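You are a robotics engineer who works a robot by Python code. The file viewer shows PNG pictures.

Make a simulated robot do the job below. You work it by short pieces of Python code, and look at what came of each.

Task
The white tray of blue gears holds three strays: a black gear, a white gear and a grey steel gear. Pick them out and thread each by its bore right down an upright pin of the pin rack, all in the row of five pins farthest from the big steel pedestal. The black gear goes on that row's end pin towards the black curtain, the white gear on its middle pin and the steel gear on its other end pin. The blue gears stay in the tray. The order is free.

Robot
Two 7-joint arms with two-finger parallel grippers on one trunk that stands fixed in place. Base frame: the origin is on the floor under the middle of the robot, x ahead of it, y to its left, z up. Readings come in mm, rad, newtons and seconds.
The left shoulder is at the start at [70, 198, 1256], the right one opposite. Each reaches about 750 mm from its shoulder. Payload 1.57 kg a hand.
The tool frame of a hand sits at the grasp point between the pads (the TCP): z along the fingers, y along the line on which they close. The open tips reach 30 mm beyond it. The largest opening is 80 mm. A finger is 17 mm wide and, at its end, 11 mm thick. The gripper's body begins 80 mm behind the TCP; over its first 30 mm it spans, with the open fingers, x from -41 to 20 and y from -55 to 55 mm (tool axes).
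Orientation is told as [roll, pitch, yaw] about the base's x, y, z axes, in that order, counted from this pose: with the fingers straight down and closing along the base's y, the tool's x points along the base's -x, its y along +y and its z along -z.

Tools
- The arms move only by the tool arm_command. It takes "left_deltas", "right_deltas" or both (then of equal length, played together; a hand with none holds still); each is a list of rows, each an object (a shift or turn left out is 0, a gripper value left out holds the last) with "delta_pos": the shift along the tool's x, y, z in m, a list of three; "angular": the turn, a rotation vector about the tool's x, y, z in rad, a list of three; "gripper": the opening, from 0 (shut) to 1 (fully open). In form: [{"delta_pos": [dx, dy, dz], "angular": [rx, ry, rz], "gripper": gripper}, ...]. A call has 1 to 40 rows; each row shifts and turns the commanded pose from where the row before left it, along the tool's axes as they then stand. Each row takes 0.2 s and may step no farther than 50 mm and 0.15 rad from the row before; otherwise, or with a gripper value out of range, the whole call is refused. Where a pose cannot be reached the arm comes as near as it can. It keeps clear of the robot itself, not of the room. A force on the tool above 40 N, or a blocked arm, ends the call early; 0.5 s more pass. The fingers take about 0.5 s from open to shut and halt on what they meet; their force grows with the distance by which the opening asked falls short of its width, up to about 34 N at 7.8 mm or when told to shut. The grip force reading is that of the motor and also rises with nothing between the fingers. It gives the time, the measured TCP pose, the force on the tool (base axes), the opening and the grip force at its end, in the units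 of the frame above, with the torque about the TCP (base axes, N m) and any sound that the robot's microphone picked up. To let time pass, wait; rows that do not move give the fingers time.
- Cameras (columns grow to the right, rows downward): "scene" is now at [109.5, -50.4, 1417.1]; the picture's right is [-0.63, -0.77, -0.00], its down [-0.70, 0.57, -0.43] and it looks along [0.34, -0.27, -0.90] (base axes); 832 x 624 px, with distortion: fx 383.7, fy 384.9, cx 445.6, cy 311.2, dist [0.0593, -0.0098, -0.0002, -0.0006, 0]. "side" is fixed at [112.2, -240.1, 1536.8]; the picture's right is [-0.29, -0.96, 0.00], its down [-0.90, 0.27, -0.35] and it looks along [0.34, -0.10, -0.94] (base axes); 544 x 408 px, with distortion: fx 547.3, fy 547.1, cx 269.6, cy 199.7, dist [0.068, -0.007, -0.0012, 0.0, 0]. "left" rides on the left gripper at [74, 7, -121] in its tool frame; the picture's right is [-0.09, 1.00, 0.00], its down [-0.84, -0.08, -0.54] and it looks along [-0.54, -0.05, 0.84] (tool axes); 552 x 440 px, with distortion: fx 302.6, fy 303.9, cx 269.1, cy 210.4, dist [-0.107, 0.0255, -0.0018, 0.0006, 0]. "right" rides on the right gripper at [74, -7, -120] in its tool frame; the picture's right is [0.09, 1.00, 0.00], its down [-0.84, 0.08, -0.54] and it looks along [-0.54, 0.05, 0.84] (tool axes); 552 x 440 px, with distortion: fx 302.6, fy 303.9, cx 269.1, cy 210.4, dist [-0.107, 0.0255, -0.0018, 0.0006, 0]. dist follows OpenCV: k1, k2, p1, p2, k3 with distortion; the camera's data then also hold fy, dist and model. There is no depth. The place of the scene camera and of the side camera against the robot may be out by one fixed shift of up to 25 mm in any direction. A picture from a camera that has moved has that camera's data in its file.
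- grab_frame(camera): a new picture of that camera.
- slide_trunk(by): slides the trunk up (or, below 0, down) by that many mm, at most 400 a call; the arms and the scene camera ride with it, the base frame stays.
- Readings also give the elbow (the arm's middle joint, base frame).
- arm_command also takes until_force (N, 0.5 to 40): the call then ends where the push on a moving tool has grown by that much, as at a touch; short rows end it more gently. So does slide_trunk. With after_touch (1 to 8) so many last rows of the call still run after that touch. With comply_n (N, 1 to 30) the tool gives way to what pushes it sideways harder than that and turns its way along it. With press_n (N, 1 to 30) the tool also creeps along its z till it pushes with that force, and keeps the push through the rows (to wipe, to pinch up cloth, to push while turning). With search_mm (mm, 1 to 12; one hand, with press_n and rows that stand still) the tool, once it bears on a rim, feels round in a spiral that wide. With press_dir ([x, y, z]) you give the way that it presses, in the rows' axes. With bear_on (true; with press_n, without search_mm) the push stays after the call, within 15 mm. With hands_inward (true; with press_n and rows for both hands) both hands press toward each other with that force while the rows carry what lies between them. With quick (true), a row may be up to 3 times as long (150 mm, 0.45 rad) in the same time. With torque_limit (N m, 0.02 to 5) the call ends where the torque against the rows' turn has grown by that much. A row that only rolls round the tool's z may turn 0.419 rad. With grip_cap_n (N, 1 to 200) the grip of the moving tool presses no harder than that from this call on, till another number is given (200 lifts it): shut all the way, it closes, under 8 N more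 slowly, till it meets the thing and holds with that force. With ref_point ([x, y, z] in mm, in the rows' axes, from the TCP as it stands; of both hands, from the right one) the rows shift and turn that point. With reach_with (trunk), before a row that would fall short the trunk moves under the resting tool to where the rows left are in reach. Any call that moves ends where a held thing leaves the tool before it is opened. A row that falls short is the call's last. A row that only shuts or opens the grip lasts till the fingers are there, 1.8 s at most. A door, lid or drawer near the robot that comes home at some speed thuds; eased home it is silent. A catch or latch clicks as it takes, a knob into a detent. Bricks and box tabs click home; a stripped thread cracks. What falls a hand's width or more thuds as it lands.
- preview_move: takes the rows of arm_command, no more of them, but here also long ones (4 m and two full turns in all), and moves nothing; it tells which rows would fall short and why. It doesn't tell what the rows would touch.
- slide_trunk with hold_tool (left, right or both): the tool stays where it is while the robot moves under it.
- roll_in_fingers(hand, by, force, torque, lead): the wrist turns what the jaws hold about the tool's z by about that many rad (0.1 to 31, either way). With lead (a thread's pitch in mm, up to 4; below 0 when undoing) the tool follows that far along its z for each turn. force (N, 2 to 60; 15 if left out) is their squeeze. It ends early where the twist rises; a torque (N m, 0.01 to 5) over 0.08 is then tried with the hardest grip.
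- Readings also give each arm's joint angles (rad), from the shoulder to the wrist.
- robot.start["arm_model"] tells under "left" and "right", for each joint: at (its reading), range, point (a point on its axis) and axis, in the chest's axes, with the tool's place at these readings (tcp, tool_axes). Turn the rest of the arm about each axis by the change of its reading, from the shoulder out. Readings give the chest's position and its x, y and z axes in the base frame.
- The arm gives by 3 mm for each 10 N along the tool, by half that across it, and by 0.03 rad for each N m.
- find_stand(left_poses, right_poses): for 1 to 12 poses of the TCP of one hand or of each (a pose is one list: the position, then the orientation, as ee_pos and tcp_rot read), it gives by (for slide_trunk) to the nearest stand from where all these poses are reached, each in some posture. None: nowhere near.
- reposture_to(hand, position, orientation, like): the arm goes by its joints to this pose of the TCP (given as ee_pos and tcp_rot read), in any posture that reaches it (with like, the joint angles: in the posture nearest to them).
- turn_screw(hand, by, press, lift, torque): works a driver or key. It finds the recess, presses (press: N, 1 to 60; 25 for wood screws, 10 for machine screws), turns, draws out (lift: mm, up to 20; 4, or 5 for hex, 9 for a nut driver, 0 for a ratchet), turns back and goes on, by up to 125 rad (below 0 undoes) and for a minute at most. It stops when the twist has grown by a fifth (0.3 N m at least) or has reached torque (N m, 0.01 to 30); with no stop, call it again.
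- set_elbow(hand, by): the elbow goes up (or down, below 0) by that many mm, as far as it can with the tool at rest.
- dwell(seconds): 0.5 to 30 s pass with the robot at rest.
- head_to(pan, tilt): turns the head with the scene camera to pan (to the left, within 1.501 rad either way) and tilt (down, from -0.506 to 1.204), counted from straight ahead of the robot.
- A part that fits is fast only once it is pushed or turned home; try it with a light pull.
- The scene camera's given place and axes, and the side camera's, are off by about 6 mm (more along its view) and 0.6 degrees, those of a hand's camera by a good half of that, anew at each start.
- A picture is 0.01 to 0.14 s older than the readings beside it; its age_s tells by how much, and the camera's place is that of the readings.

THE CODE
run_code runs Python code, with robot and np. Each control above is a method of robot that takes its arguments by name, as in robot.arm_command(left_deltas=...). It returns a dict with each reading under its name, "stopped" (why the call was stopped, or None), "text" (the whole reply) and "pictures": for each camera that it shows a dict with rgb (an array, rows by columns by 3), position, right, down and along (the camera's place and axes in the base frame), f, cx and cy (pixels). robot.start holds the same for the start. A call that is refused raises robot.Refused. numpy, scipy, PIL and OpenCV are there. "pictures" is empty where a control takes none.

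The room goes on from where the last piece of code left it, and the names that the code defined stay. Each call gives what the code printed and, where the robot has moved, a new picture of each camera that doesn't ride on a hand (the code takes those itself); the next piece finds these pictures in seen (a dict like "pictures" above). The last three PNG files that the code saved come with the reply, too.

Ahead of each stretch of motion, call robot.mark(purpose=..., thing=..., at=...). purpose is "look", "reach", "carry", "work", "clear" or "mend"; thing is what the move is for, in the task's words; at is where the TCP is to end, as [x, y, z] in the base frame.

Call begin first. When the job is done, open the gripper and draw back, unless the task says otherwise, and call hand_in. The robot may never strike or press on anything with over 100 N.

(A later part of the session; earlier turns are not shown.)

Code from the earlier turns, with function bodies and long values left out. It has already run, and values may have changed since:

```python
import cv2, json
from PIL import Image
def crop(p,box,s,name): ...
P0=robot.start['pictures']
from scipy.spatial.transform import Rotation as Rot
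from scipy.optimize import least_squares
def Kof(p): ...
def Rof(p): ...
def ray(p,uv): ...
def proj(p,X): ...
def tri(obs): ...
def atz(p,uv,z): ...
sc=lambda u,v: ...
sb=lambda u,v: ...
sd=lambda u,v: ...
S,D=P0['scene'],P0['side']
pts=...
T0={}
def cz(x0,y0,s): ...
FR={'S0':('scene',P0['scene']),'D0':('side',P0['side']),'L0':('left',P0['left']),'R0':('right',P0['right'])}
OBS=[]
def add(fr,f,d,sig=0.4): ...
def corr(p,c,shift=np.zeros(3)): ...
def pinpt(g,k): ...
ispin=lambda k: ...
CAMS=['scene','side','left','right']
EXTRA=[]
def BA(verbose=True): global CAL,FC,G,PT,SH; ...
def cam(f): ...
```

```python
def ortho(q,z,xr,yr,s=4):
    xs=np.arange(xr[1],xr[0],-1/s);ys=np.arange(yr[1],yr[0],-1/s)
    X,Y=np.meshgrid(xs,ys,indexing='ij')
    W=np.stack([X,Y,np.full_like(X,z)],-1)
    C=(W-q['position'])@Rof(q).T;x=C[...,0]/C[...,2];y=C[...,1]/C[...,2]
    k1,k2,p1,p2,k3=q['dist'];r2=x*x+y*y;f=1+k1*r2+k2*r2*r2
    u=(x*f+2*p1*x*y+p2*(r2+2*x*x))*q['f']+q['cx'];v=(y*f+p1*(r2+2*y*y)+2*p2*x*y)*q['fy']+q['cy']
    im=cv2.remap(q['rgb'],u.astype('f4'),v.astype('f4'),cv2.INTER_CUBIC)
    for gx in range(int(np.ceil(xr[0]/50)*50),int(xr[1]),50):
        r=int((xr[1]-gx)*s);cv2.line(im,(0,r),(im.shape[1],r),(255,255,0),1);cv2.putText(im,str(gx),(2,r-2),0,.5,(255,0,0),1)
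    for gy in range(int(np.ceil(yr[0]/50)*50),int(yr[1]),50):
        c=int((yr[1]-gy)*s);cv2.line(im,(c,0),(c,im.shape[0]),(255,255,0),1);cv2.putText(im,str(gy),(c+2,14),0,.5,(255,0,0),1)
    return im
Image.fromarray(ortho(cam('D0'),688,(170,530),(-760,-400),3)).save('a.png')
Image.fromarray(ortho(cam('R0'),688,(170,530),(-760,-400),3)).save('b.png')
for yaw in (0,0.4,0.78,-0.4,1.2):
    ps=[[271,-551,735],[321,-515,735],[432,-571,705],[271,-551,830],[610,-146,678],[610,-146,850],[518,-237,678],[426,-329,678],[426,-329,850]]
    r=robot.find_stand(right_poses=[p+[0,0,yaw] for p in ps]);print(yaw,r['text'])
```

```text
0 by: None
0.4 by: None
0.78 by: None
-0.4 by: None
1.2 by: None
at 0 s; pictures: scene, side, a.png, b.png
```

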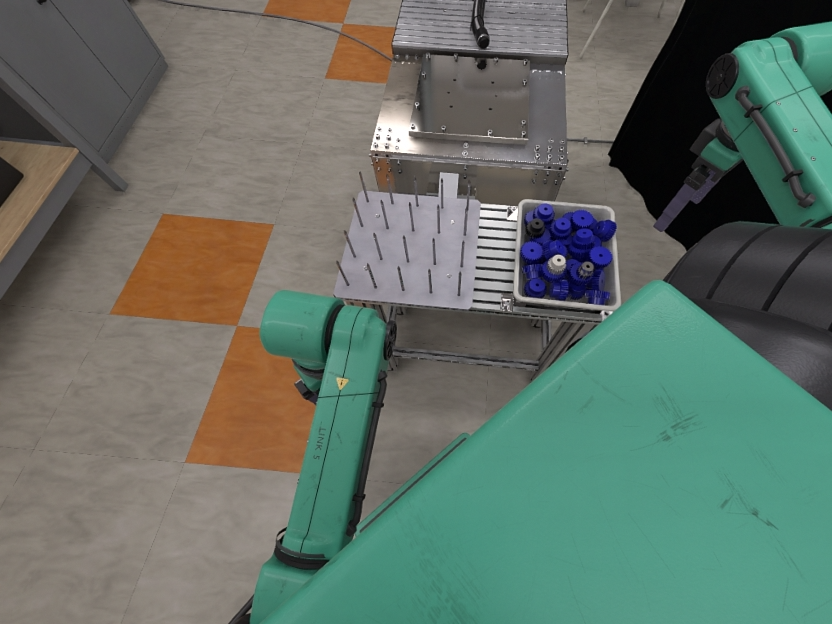

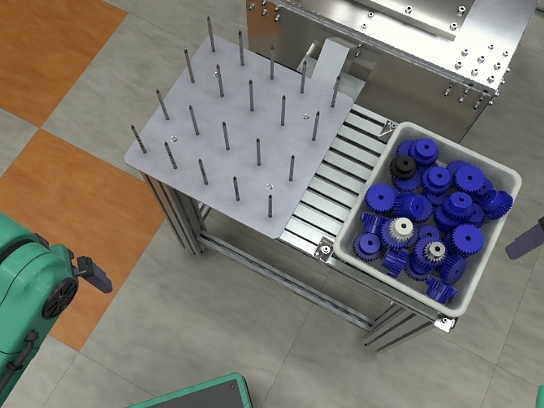

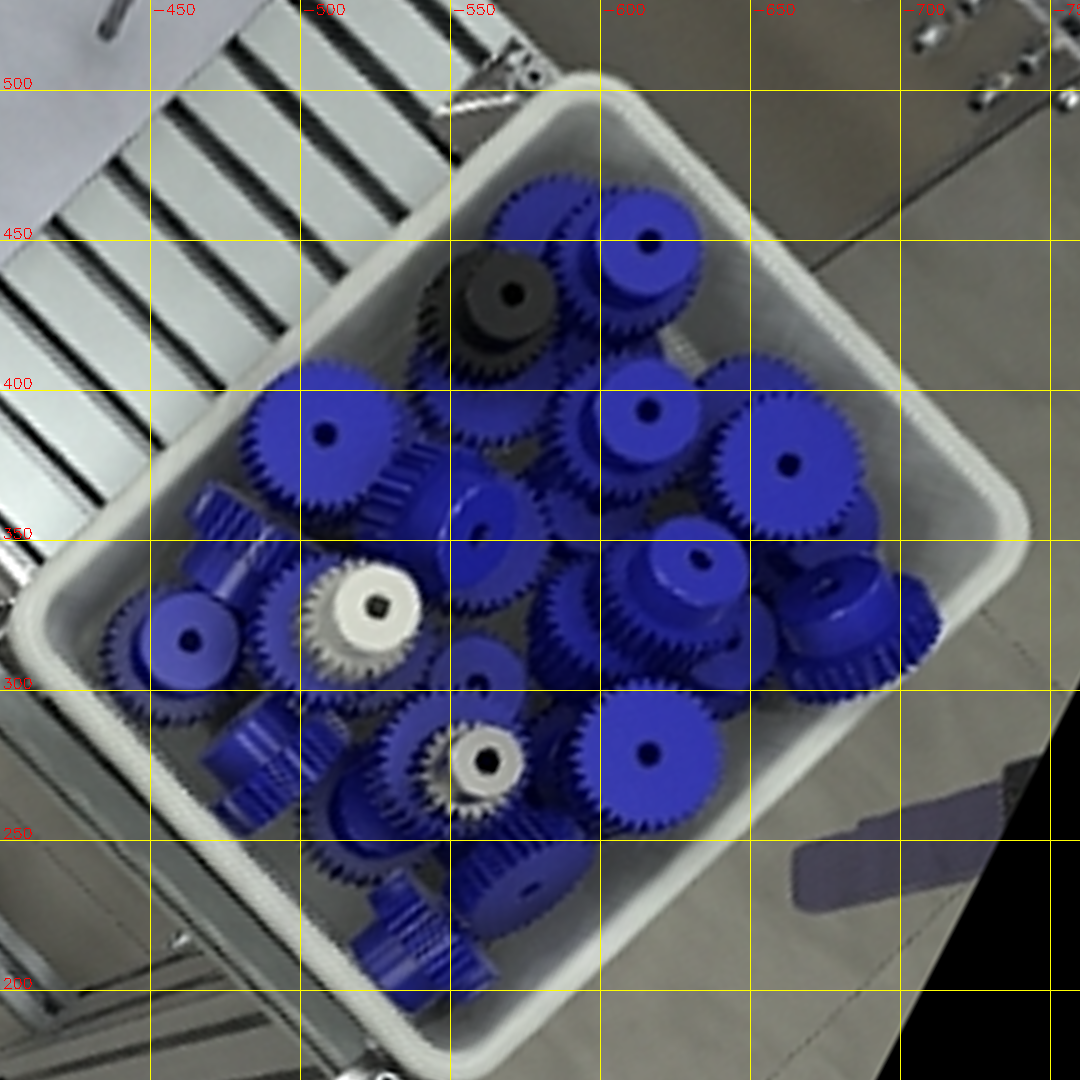

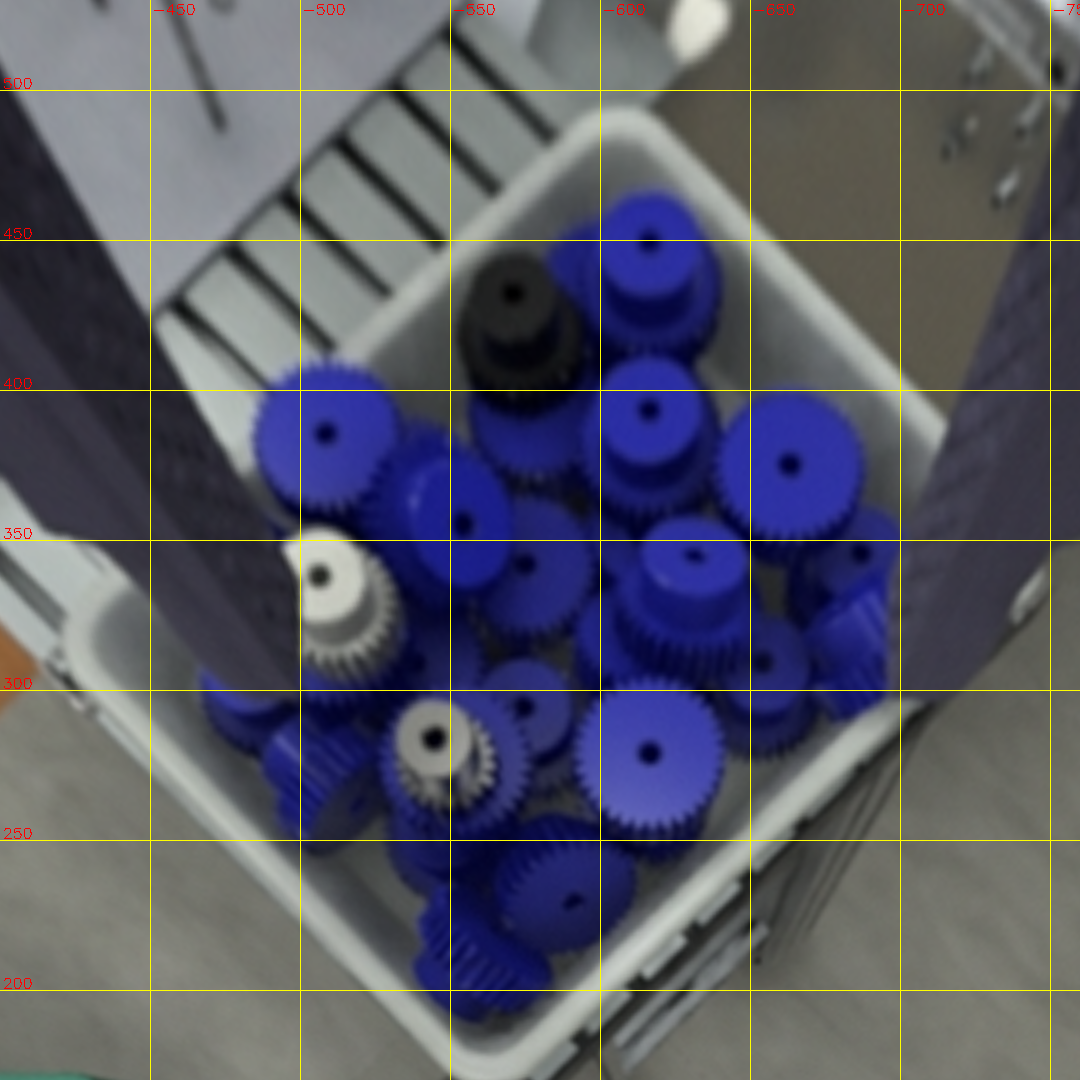

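```python
R0m=np.diag([-1.,1,-1])
def Rt(rpy): return Rot.from_euler('xyz',rpy).as_matrix()@R0m
def rpyof(R): return Rot.from_matrix(R@R0m).as_euler('xyz')
def tcp_for(top,rpy,depth=11.):
    return np.array(top)-[0,0,depth]-30*Rt(rpy)[:,2]
for lean in (0.2,0.3,0.35,0.45):
    ps=[]
    for top,yaw in (([271,-551,718],-.6),([321,-515,718],-.6),([432,-571,688],-.8),([271,-551,810],-.6),([610,-146,661],0),([610,-146,820],0),([518,-237,661],-.2),([426,-329,661],-.4),([426,-329,820],-.4)):
        o=[0,-lean,yaw];ps.append([float(v) for v in tcp_for(top,o)]+o)
    print(lean,robot.find_stand(right_poses=ps)['text'])
AM=robot.start['arm_model']['right']
def FK(q,H):
    R=np.eye(3);t=np.zeros(3);pts=[]
    for i in range(7):
        a=np.array(AM['axis'][i]);p=np.array(AM['point'][i]);pts.append(R@p+t)
        Ri=Rot.from_rotvec(a/np.linalg.norm(a)*(q[i]-AM['at'][i])).as_matrix()
        t=t+R@(p-Ri@p);R=R@Ri
    o=np.array([1.2,-1.5,H])
    return R@np.array(AM['tcp'])+t+o,R@np.array(AM['tool_axes']).T,np.array(pts)+o
def IK(p,R,H,q0):
    rg=np.array(AM['range'])
    def f(q):
        a,b,_=FK(q,H);return np.r_[a-p,300*Rot.from_matrix(b@R.T).as_rotvec(),1.0*(q-q0)]
    s=least_squares(f,q0,bounds=(rg[:,0],rg[:,1]));return s.x,np.linalg.norm(s.fun[:6])
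for H in (1094,1064):
    q=np.array(AM['at'])
    for top,yaw in (([271,-551,718],-.6),([271,-551,810],-.6),([440,-350,820],-.3),([610,-146,820],0),([610,-146,661],0),([321,-515,718],-.6),([518,-237,661],-.2),([432,-571,688],-.8),([426,-329,820],-.4),([426,-329,661],-.4)):
        o=[0,-.35,yaw];q,e=IK(tcp_for(top,o),Rt(o),H,q);print(H,top,q,round(e,1),FK(q,H)[2][3])
```

```text
0.2 by: -300.0
0.3 by: -300.0
0.35 by: -300.0
0.45 by: -300.0
1094 [271, -551, 718] [-0.5   0.41  0.76  1.97  0.59 -1.44  0.15] 0.0 [ -19.25 -314.58  891.06]
1094 [271, -551, 810] [-0.47  0.51  0.91  2.14  0.71 -1.72  0.2 ] 0.0 [  -9.54 -338.69  902.67]
1094 [440, -350, 820] [ 0.05  0.53  0.07  2.18  0.45 -1.87  0.5 ] 0.0 [ 109.3  -324.99  881.83]
1094 [610, -146, 820] [ 0.77  0.12 -0.5   1.36  0.29 -1.68  0.46] 0.0 [ 260.65 -213.49  931.91]
1094 [610, -146, 661] [ 0.66  0.08 -0.6   0.96  0.26 -1.19  0.46] 0.0 [ 241.65 -202.24  911.34]
1094 [321, -515, 718] [-0.18  0.23  0.67  1.95  0.29 -1.58  0.06] 0.0 [  48.72 -271.82  855.63]
1094 [518, -237, 661] [ 0.21 -0.07 -0.05  1.5  -0.14 -1.38  0.26] 0.0 [ 149.21 -180.1   856.9 ]
1094 [432, -571, 688] [ 0.32  0.41  0.46  1.22  0.12 -1.35  0.25] 0.0 [ 164.11 -308.64  890.01]
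1094 [426, -329, 820] [ 0.14  0.11  0.11  2.18 -0.01 -2.    0.28] 0.0 [ 131.83 -227.44  853.03]
1094 [426, -329, 661] [-0.1   0.05  0.1   1.85 -0.04 -1.42  0.31] 0.0 [  71.82 -214.26  844.  ]
1064 [271, -551, 718] [-0.51  0.44  0.81  2.04  0.63 -1.52  0.17] 0.0 [ -20.11 -322.49  866.21]
1064 [271, -551, 810] [-0.46  0.56  0.97  2.17  0.77 -1.81  0.23] 0.0 [  -4.31 -350.49  879.75]
1064 [440, -350, 820] [ 0.11  0.6   0.07  2.21  0.54 -1.95  0.56] 0.0 [ 120.45 -340.83  864.64]
1064 [610, -146, 820] [ 0.83  0.16 -0.53  1.4   0.37 -1.75  0.5 ] 0.0 [ 269.95 -222.38  914.69]
1064 [610, -146, 661] [ 0.67  0.14 -0.64  1.09  0.31 -1.29  0.5 ] 0.0 [ 242.18 -215.65  882.69]
1064 [321, -515, 718] [-0.15  0.26  0.69  2.01  0.3  -1.69  0.07] 0.0 [  55.68 -277.92  827.09]
1064 [518, -237, 661] [ 0.22 -0.04 -0.07  1.59 -0.12 -1.48  0.27] 0.0 [ 151.84 -185.05  827.48]
1064 [432, -571, 688] [ 0.33  0.42  0.47  1.3   0.12 -1.45  0.25] 0.0 [ 164.76 -311.6   861.95]
1064 [426, -329, 820] [ 0.09  0.56  0.01  2.29  0.46 -2.01  0.7 ] 0.0 [ 117.48 -330.06  856.65]
1064 [426, -329, 661] [-0.17  0.49 -0.11  2.    0.25 -1.46  0.69] 0.0 [  58.92 -313.2   841.96]
at 0 s; pictures: scene, side
```

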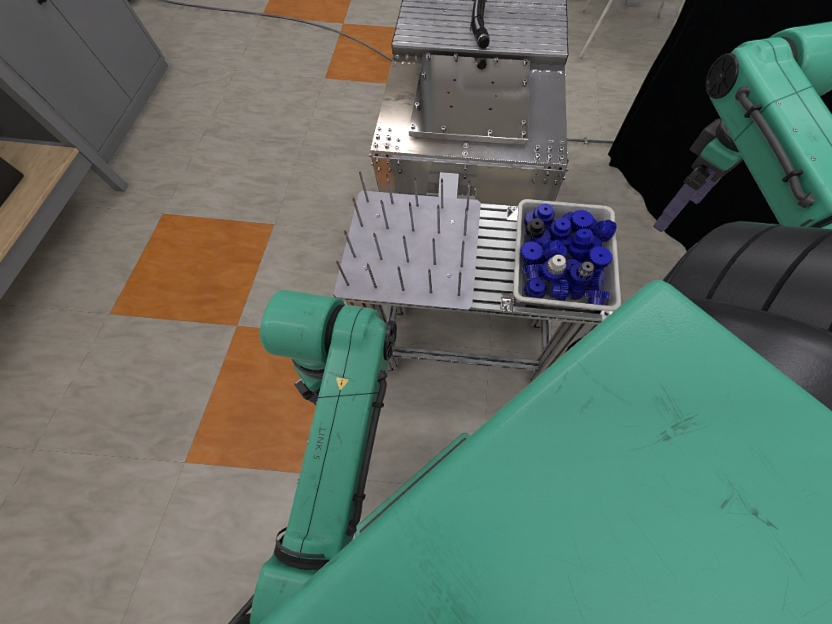

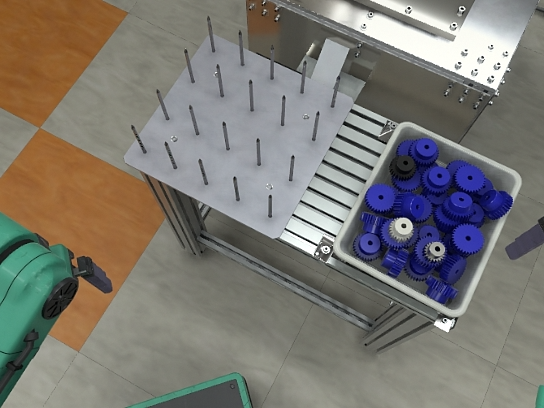

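```python
for top,yaw in (([271,-551,718],-.6),([321,-515,718],-.6),([432,-571,688],-.8),([610,-146,661],0),([610,-146,820],0),([518,-237,661],-.2),([426,-329,661],-.4),([426,-329,820],-.4)):
    o=[0,-.35,yaw];print(top,robot.find_stand(right_poses=[[float(v) for v in tcp_for(top,o)]+o])['text'])
from scipy.spatial.transform import Slerp
CMD=[np.array(robot.start['right_ee_pos'],float),Rt(robot.start['right_tcp_rot'])]
def rows_from(poses,grips=None,start=None):
    p,R=start or CMD;rows=[]
    for i,(p2,R2) in enumerate(poses):
        row={'delta_pos':[float(v) for v in R.T@(p2-p)/1000],'angular':[float(v) for v in Rot.from_matrix(R.T@R2).as_rotvec()]}
        if grips is not None and grips[i] is not None: row['gripper']=float(grips[i])
        rows.append(row);p,R=p2,R2
    return rows
def line(p2,R2,n,start=None,ease=True):
    p,R=start or CMD;sl=Slerp([0,1],Rot.from_matrix([R,R2]));out=[]
    for i in range(1,n+1):
        t=i/n
        if ease: t=.4*t+.6*(.5-.5*np.cos(np.pi*t))
        out.append((p+(np.array(p2)-p)*t,sl(min(t,1)).as_matrix()))
    return out
def show(r):
    print('t',r['time'],'stopped',r['stopped'],'pos',r['right_ee_pos'],'rot',r['right_tcp_rot'],'F',r['right_force'],'T',r['right_wrist_torque'],'gap',r['right_finger_gap'],'grip',r['right_grip_force'],'q',r['right_joint angles'],'chest',r['chest position'])
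def go(poses,grips=None,**kw):
    global CMD,LAST
    r=robot.arm_command(right_deltas=rows_from(poses,grips),**kw);LAST=r
    CMD=[poses[-1][0].copy(),poses[-1][1].copy()]
    print('cmd',CMD[0],np.round(rpyof(CMD[1]),3).tolist());show(r)
    if r['stopped']: CMD=[np.array(r['right_ee_pos'],float),Rt(r['right_tcp_rot'])]
    return r
o1=[0,-.35,-.7]
p1=tcp_for(PT['steel'],o1)+[0,0,50+180]
print(p1)
print(robot.preview_move(right_deltas=rows_from(line(p1,Rt(o1),8)))['text'])
```

```text
[271, -551, 718] by: -100.0
[321, -515, 718] by: -100.0
[432, -571, 688] by: -300.0
[610, -146, 661] by: -400.0
[610, -146, 820] by: -200.0
[518, -237, 661] by: -200.0
[426, -329, 661] by: -100.0
[426, -329, 820] by: 0.0
[ 263.41 -544.34  965.11]
every row is in reach
at 0 s; pictures: scene, side
```

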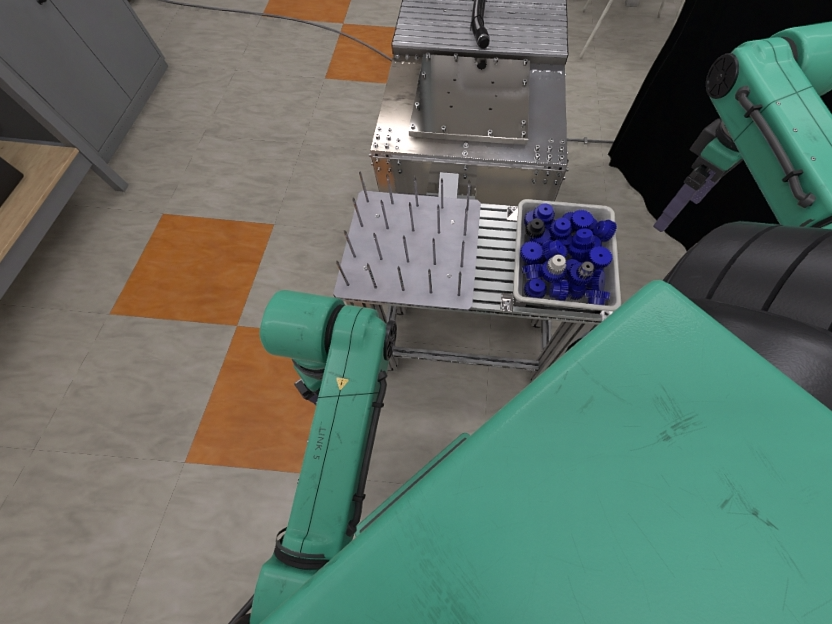

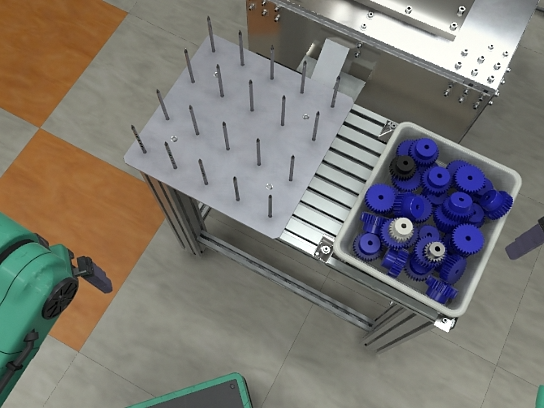

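```python
seq=[([271,-551,768],-.7),([271,-551,718],-.7),([271,-551,790],-.7),([440,-350,815],-.35),([610,-146,800],0),([610,-146,658],0),([610,-146,780],0),([321,-515,780],-.6),([321,-515,718],-.6),([321,-515,790],-.6),([518,-237,810],-.2),([518,-237,658],-.2),([518,-237,780],-.2),([432,-571,770],-.8),([432,-571,688],-.8),([432,-571,790],-.8),([426,-329,805],-.5),([426,-329,658],-.5),([426,-329,790],-.5)]
for lean,drop in ((.35,150),(.35,180),(.35,210),(.28,180),(.28,210)):
    poses=[(tcp_for(t,[0,-lean,y])+[0,0,drop],Rt([0,-lean,y])) for t,y in seq]
    print(lean,drop,robot.preview_move(right_deltas=rows_from(poses))['text'])
```

```text
0.35 150 every row is in reach
0.35 180 every row is in reach
0.35 210 every row is in reach
0.28 180 every row is in reach
0.28 210 every row is in reach
at 0 s; pictures: scene, side
```

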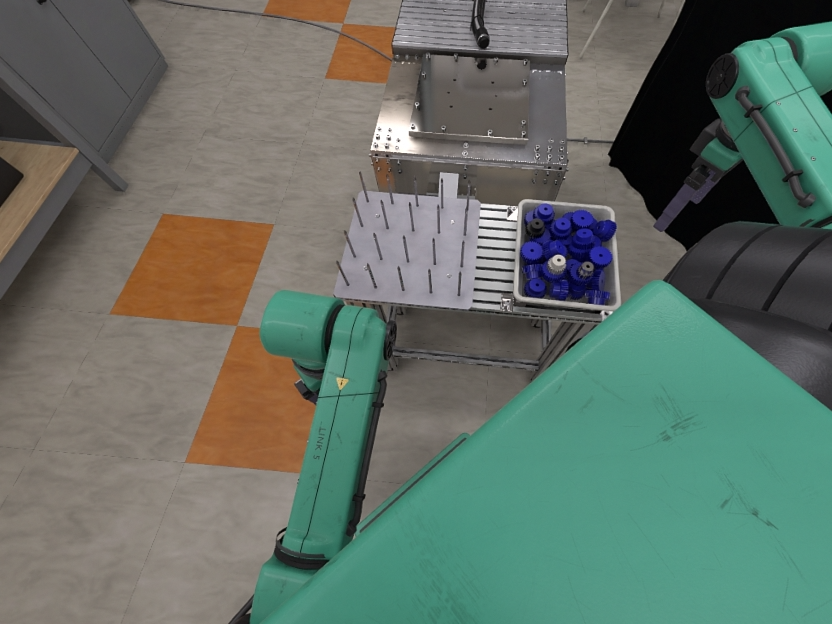

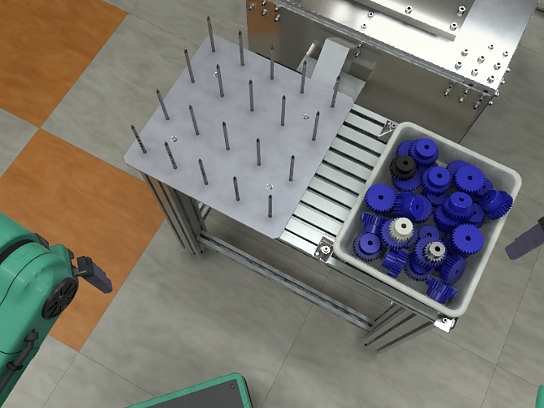

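```python
LEAN=.30
o1=[0,-LEAN,-.7]
p1=tcp_for(PT['steel'],o1)+[0,0,38+175]
robot.mark(purpose='reach',thing='grey steel gear',at=[float(v) for v in tcp_for(PT['steel'],o1)])
POSE={}
def snap(name,c='right'):
    r=robot.grab_frame(camera=c);FR[name]=(c,r['pictures'][c]);POSE[name]=(np.array(LAST['right_ee_pos']),Rt(LAST['right_tcp_rot']));return r['pictures'][c]
go(line(p1,Rt(o1),8),list(np.linspace(.95,.58,8)))
snap('R1')
LAST=robot.slide_trunk(by=-175);show(LAST);CMD[0]=CMD[0]+[0,0,-175]
print(LAST['text'])
snap('R2')
crop(FR['R1'][1],(0,0,552,440),2,'a.png');crop(FR['R2'][1],(0,0,552,440),2,'b.png')
```

```text
cmd [ 264.49 -545.25  948.59] [-0.0, -0.3, -0.7]
t 2.9 stopped None pos [263.2, -545.8, 948.6] rot [0.004, -0.298, -0.7] F [-0.9, 0.6, 0.5] T [-0.03, -0.02, 0.0] gap 45.9 grip 0.0 q [-0.536, 0.527, 0.82, 2.073, 0.684, -1.625, 0.342] chest [1.0, -1.0, 1254.3]
t 5.5 stopped None pos [263.7, -545.3, 775.1] rot [0.004, -0.3, -0.7] F [-0.5, 0.3, 0.1] T [-0.01, 0.01, 0.04] gap 45.9 grip 0.0 q [-0.545, 0.536, 0.82, 2.077, 0.691, -1.62, 0.353] chest [-0.1, -0.8, 1080.9]
time: 5.5
left_ee_pos: [329.0, -30.0, 672.8]
left_tcp_rot: [0.002, 0.002, 0.001]
left_force: [-0.9, -0.1, -0.1]
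left_wrist_torque: [0.04, -0.01, 0.0]
left_finger_gap: 80.0
left_grip_force: 0.1
left_joint angles: [0.052, -0.115, -0.862, 1.707, -0.037, -1.829, 0.859]
left_elbow: [100.9, 150.6, 834.4]
right_ee_pos: [263.7, -545.3, 775.1]
right_tcp_rot: [0.004, -0.3, -0.7]
right_force: [-0.5, 0.3, 0.1]
right_wrist_torque: [-0.01, 0.01, 0.04]
right_finger_gap: 45.9
right_grip_force: 0.0
right_joint angles: [-0.545, 0.536, 0.82, 2.077, 0.691, -1.62, 0.353]
right_elbow: [-17.7, -341.2, 898.2]
trunk travel left (down, up): [-654.0, 286.0]
chest position: [-0.1, -0.8, 1080.9]
chest axes: [[1.0, 0.0, -0.0009], [0.0, 1.0, 0.0016], [0.0009, -0.0016, 1.0]]
head pan, tilt: [-0.686, 1.121]
at 5 s; pictures: scene, side, a.png, b.png
```

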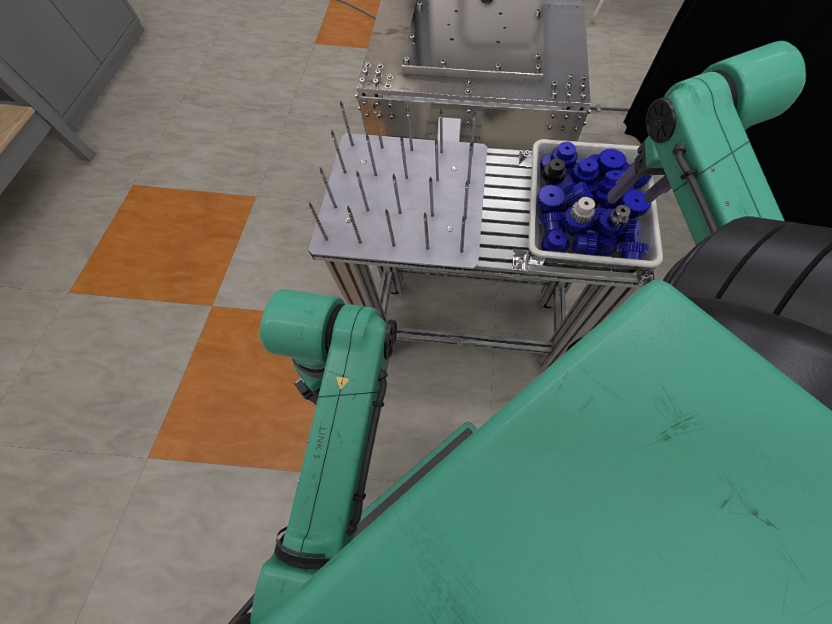

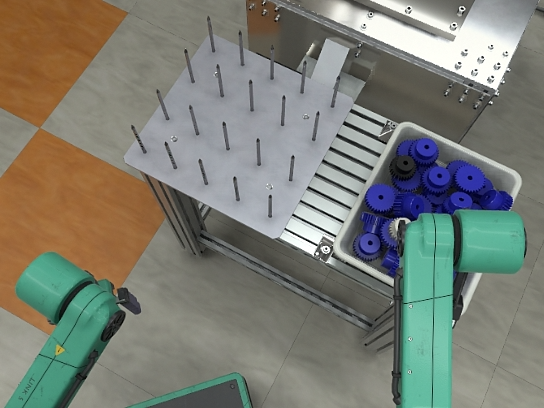

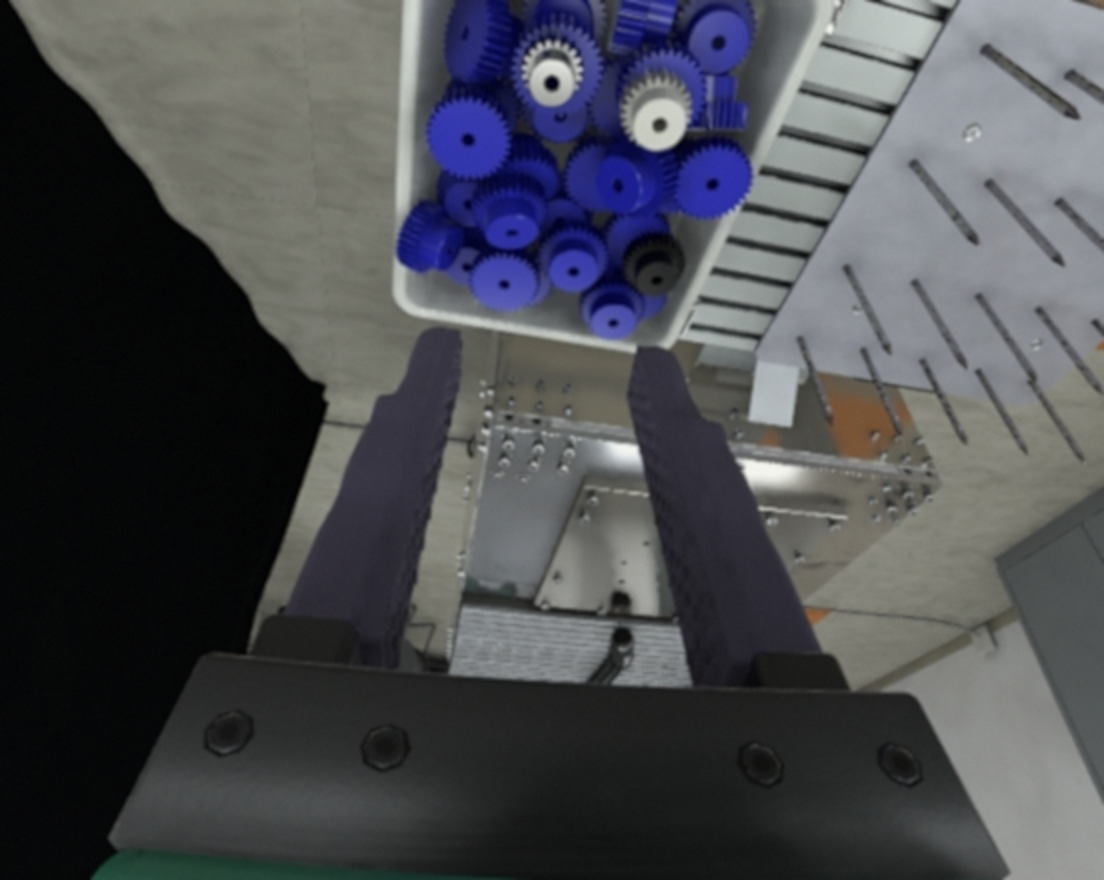

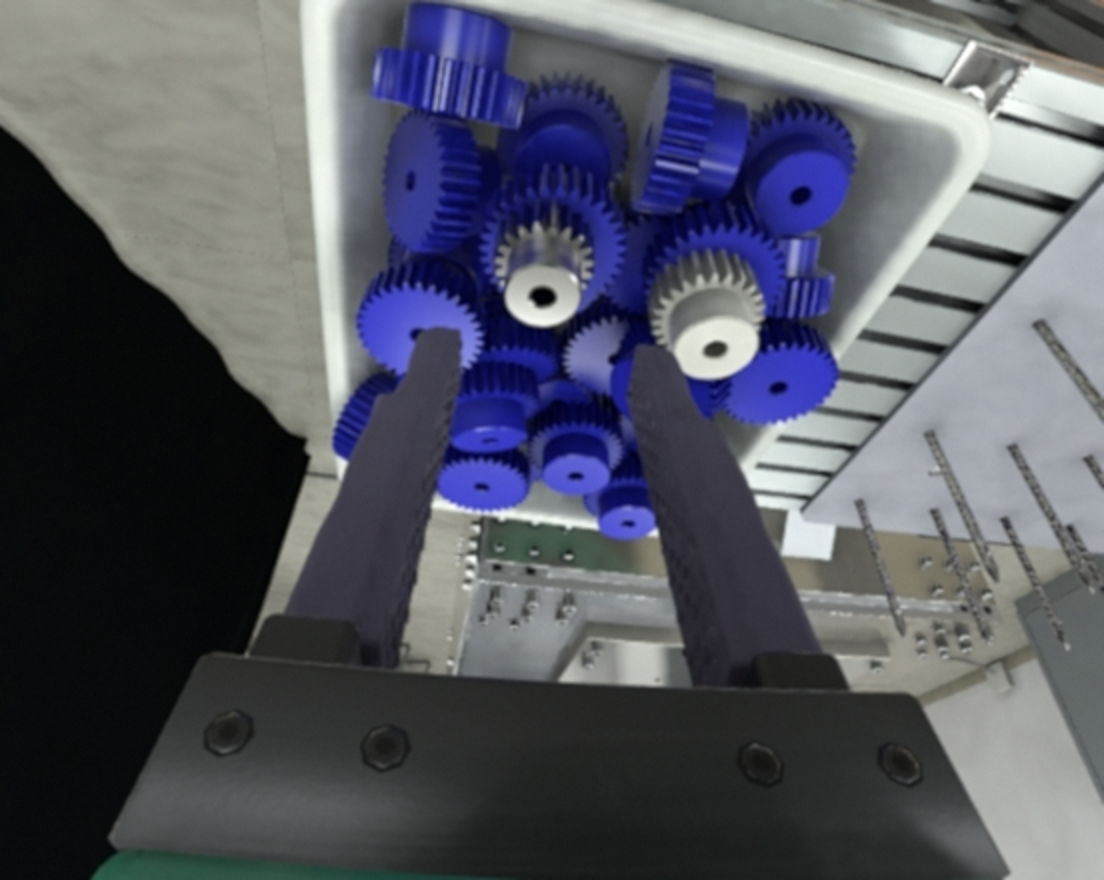

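```python
FR['S2']=('scene',seen['scene'])
crop(FR['R1'][1],(380,0,552,240),5,'a.png');crop(FR['R2'][1],(230,70,430,280),5,'b.png');crop(FR['S2'][1],(300,90,680,280),4,'c.png')
```

```text
at 5 s; pictures: a.png, b.png, c.png
```

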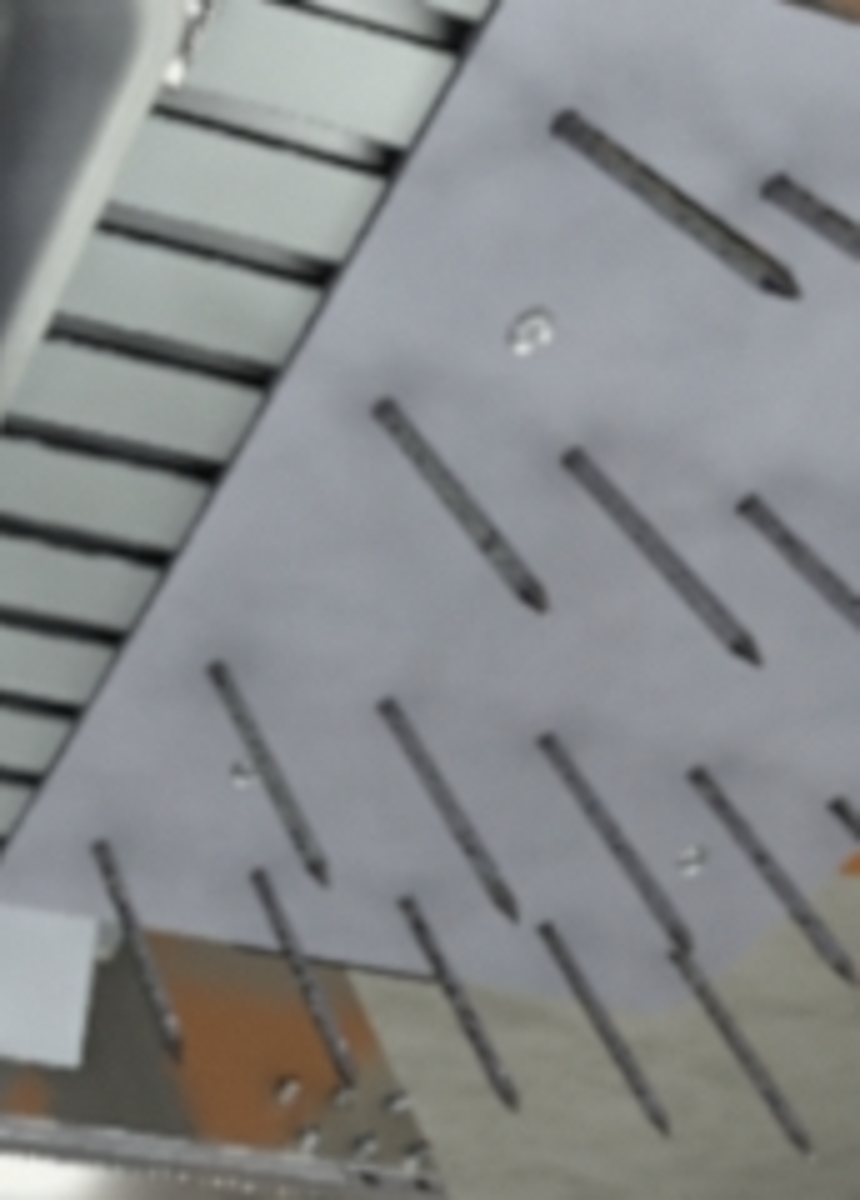

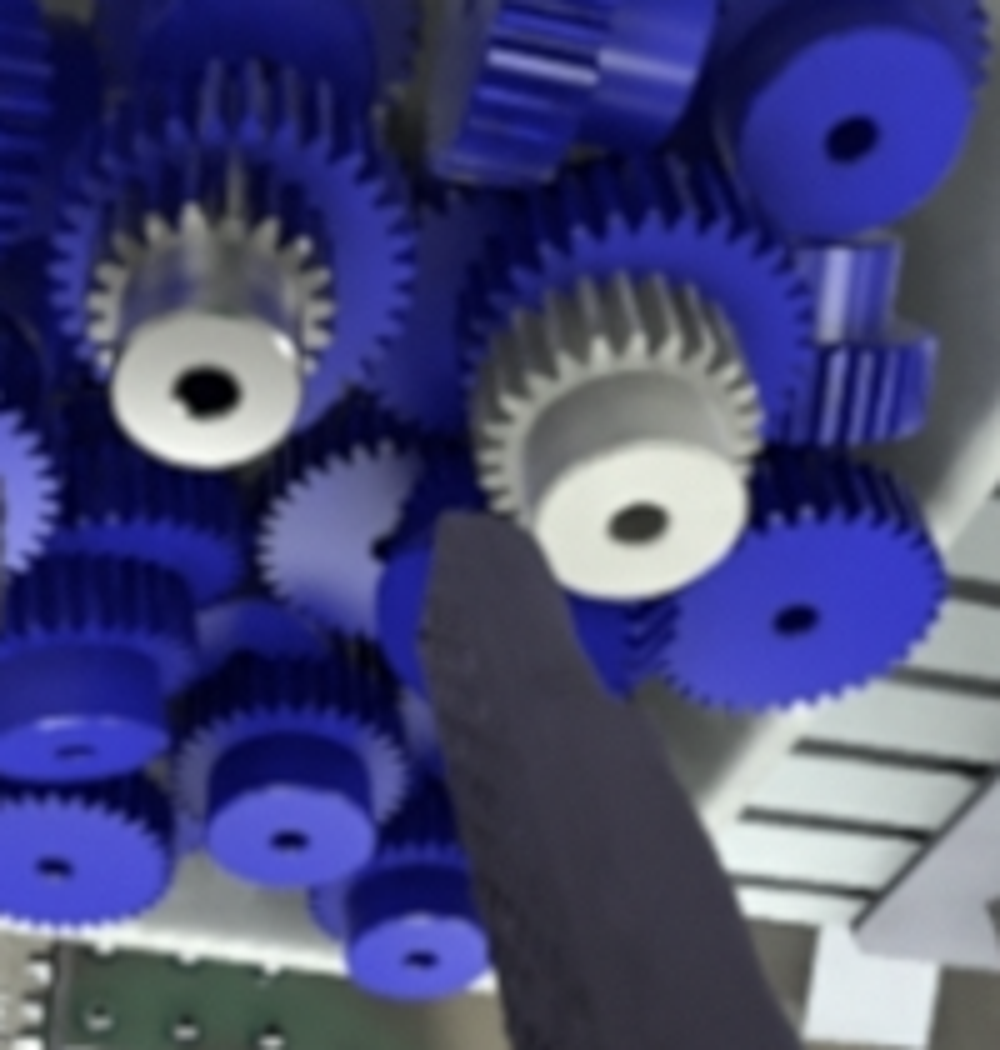

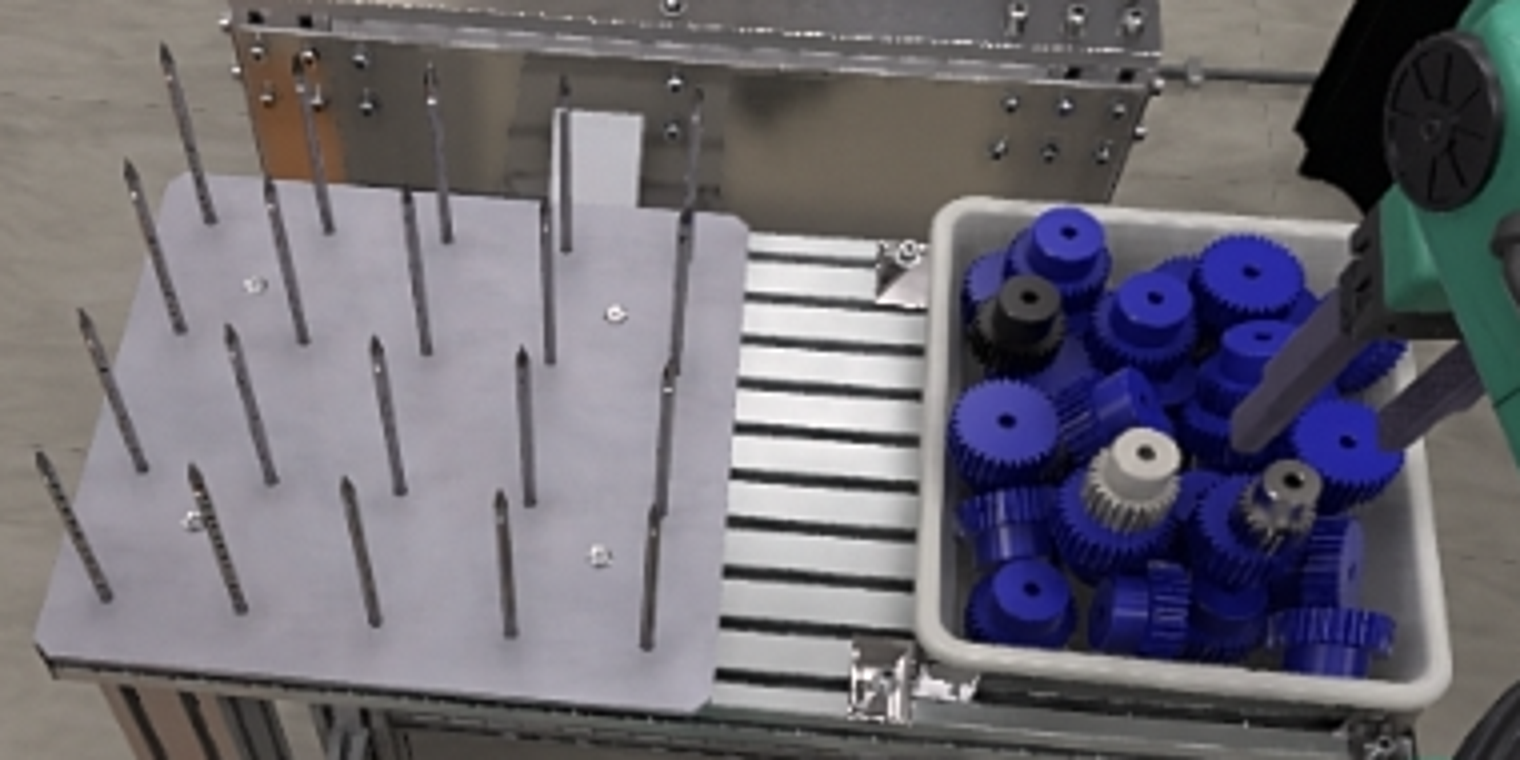

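```python
add('R1',cz(380,0,5),{'b05':(565,123),'t05':(803,298),'b04':(776,187),'b15':(384,409),'t15':(548,613),'b14':(572,458),'t14':(762,666),'b13':(749,505),'b25':(217,669),'t25':(327,887),'b24':(387,706),'t24':(518,923),'b23':(546,741),'b22':(697,774),'b35':(101,848),'b34':(259,876),'b33':(407,903),'t33':(517,1111),'b32':(546,928),'t32':(668,1137),'t31':(810,1157),'s1':(531,333),'s4':(691,860)})
add('R1',cz(0,0,2),{'steel':(551.5,83),'white':(659.5,124.5),'black':(656.5,280.5),'A':(712.5,184.5),'B':(468,139.5),'C':(504,284.5),'D':(613,323),'E':(573.5,271.5),'F':(718,43),'G':(511,232.5),'H':(618.5,186)},0.45)
add('R2',cz(230,70,5),{'steel':(207,391),'white':(639,523),'A':(796,619),'C':(53,866),'D':(420,959),'E':(289,840),'F':(853,139),'G':(75,751)},.3)
add('R2',cz(0,0,2),{'b15':(1039,324),'b25':(930,434),'b24':(1012,447),'b35':(860,502),'b34':(935,511),'b33':(1005,519),'b23':(1089,459)},.6)
add('S2',cz(300,90,4),{'black':(1028,297),'white':(1145,453),'steel':(1292,480),'A':(1006,421),'B':(1347,442),'C':(1250,271),'D':(1068,233),'E':(1155,298),'F':(1031,589),'G':(1263,338),
'b01':(106,597),'b02':(241,609),'b03':(376,622),'b04':(511,633),'b05':(647,645),'t01':(38,449),'t02':(192,462),'t03':(345,475),'t04':(500,488),'b11':(142,469),'b12':(271,481),'b13':(401,491),'b14':(531,503),'t11':(82,308),'t12':(228,321),'t13':(375,334),'t14':(523,345),'b21':(180,330),'b22':(304,341),'b23':(427,351),'b24':(550,361),'b31':(210,221),'b32':(329,231),'b33':(447,240),'b34':(567,249),'s1':(599,556),'s2':(616,314),'s4':(254,286)})
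BA()
def circ(c,r,n=60,ax=None):
    a=np.linspace(0,2*np.pi,n);P=np.c_[np.cos(a),np.sin(a),0*a]*r
    if ax is not None: P=Rot.align_vectors([ax],[[0,0,1]])[0].apply(P)
    return np.array(c)+P
def overlay(q,curves,box,s,name):
    im=np.array(Image.fromarray(q['rgb']).crop(box).resize((int((box[2]-box[0])*s),int((box[3]-box[1])*s)),Image.BICUBIC))
    for C in curves:
        uv=(np.atleast_2d(proj(q,C))-box[:2]+.5)*s-.5
        if len(uv)==1: cv2.circle(im,tuple(int(round(v)) for v in uv[0]),3,(255,0,0),1)
        else: cv2.polylines(im,[np.round(uv*8).astype(np.int32)],False,(255,40,0),1,cv2.LINE_AA,3)
    Image.fromarray(im).save(name)
def gearc(c,rh,rt,ax=np.array([0,0,1.])): return [circ(c,4,ax=ax),circ(c,rh,ax=ax),circ(c-15*ax,rt,ax=ax),circ(c-30*ax,rt,ax=ax)]
def fingc(p,R,gap):
    out=[]
    for s in(1,-1):
        y=s*gap/2
        out.append(p+np.array([[8.5,y,0],[8.5,y,30],[-8.5,y,30],[-8.5,y,0]])@R.T)
        out.append(p+np.array([[8.5,y,30],[8.5,y+s*11,30]])@R.T)
    return out
cv=gearc(PT['steel'],12,16.5)+gearc(PT['white'],14,19.5)+fingc(*POSE['R2'],45.9)
overlay(cam('R2'),cv,(190,90,400,230),6,'a.png')
overlay(cam('S2'),cv,(560,160,680,250),9,'b.png')
```

```text
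S0 rms 0.17 []
D0 rms 0.16 []
L0 rms 0.21 []
R0 rms 0.23 []
R1 rms 0.18 []
R2 rms 0.23 []
S2 rms 0.15 []
scene [-1.4   1.42  2.   -0.11 -0.64  0.84] +- [2.99 2.98 4.1  1.75 1.8  2.24]
side [ 0.44 -1.41 -2.08 -6.79 -5.6  -1.04] +- [2.99 2.98 4.12 2.11 2.2  2.39]
left [-0.3   0.94 -3.68  1.38 -9.76 -0.37] +- [1.54 1.53 2.03 2.15 2.29 2.26]
right [-0.04 -2.33  0.85 -0.56  2.87  2.87] +- [1.05 1.47 1.6  1.28 2.04 1.89]
shift [ 9.84  8.79 -0.44] grid [ 517.04 -237.03  632.45   -2.36   64.85   78.07  170.08  249.05  101.76] -135.08153076251088 [1.39 1.34 2.29 0.   0.19 0.28 0.52 0.76 0.38]
A [ 384.82 -508.54  688.94] [1.01 1.14 2.17]
B [ 278.   -616.42  689.27] [0.91 1.15 2.3 ]
C [ 374.18 -663.05  689.23] [0.97 1.27 2.21]
D [ 448.39 -616.17  689.31] [1.08 1.28 2.2 ]
E [ 392.34 -616.    689.38] [0.98 1.22 2.19]
F [ 322.48 -471.7   658.98] [1.01 1.1  2.26]
G [ 341.52 -631.15  693.55] [0.92 1.2  2.19]
H [ 348.14 -555.91  699.5 ] [1.07 1.15 2.48]
black [ 431.18 -570.87  689.48] [1.06 1.24 2.28]
s1 [ 478.64 -343.9   632.79] [1.29 1.27 2.37]
s2 [ 594.48 -450.6   632.16] [1.54 1.52 2.52]
s3 [ 620.34 -203.08  631.6 ] [2.14 1.63 2.86]
s4 [ 732.19 -314.31  631.19] [2.19 1.66 2.63]
steel [ 270.47 -551.14  719.33] [0.89 1.09 2.14]
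white [ 319.94 -515.72  719.04] [0.93 1.09 2.12]
t01 [ 608.88 -145.45  734.21]
t03 [ 517.04 -237.03  734.21]
t05 [ 425.2  -328.61  734.21]
at 5 s; pictures: a.png, b.png
```

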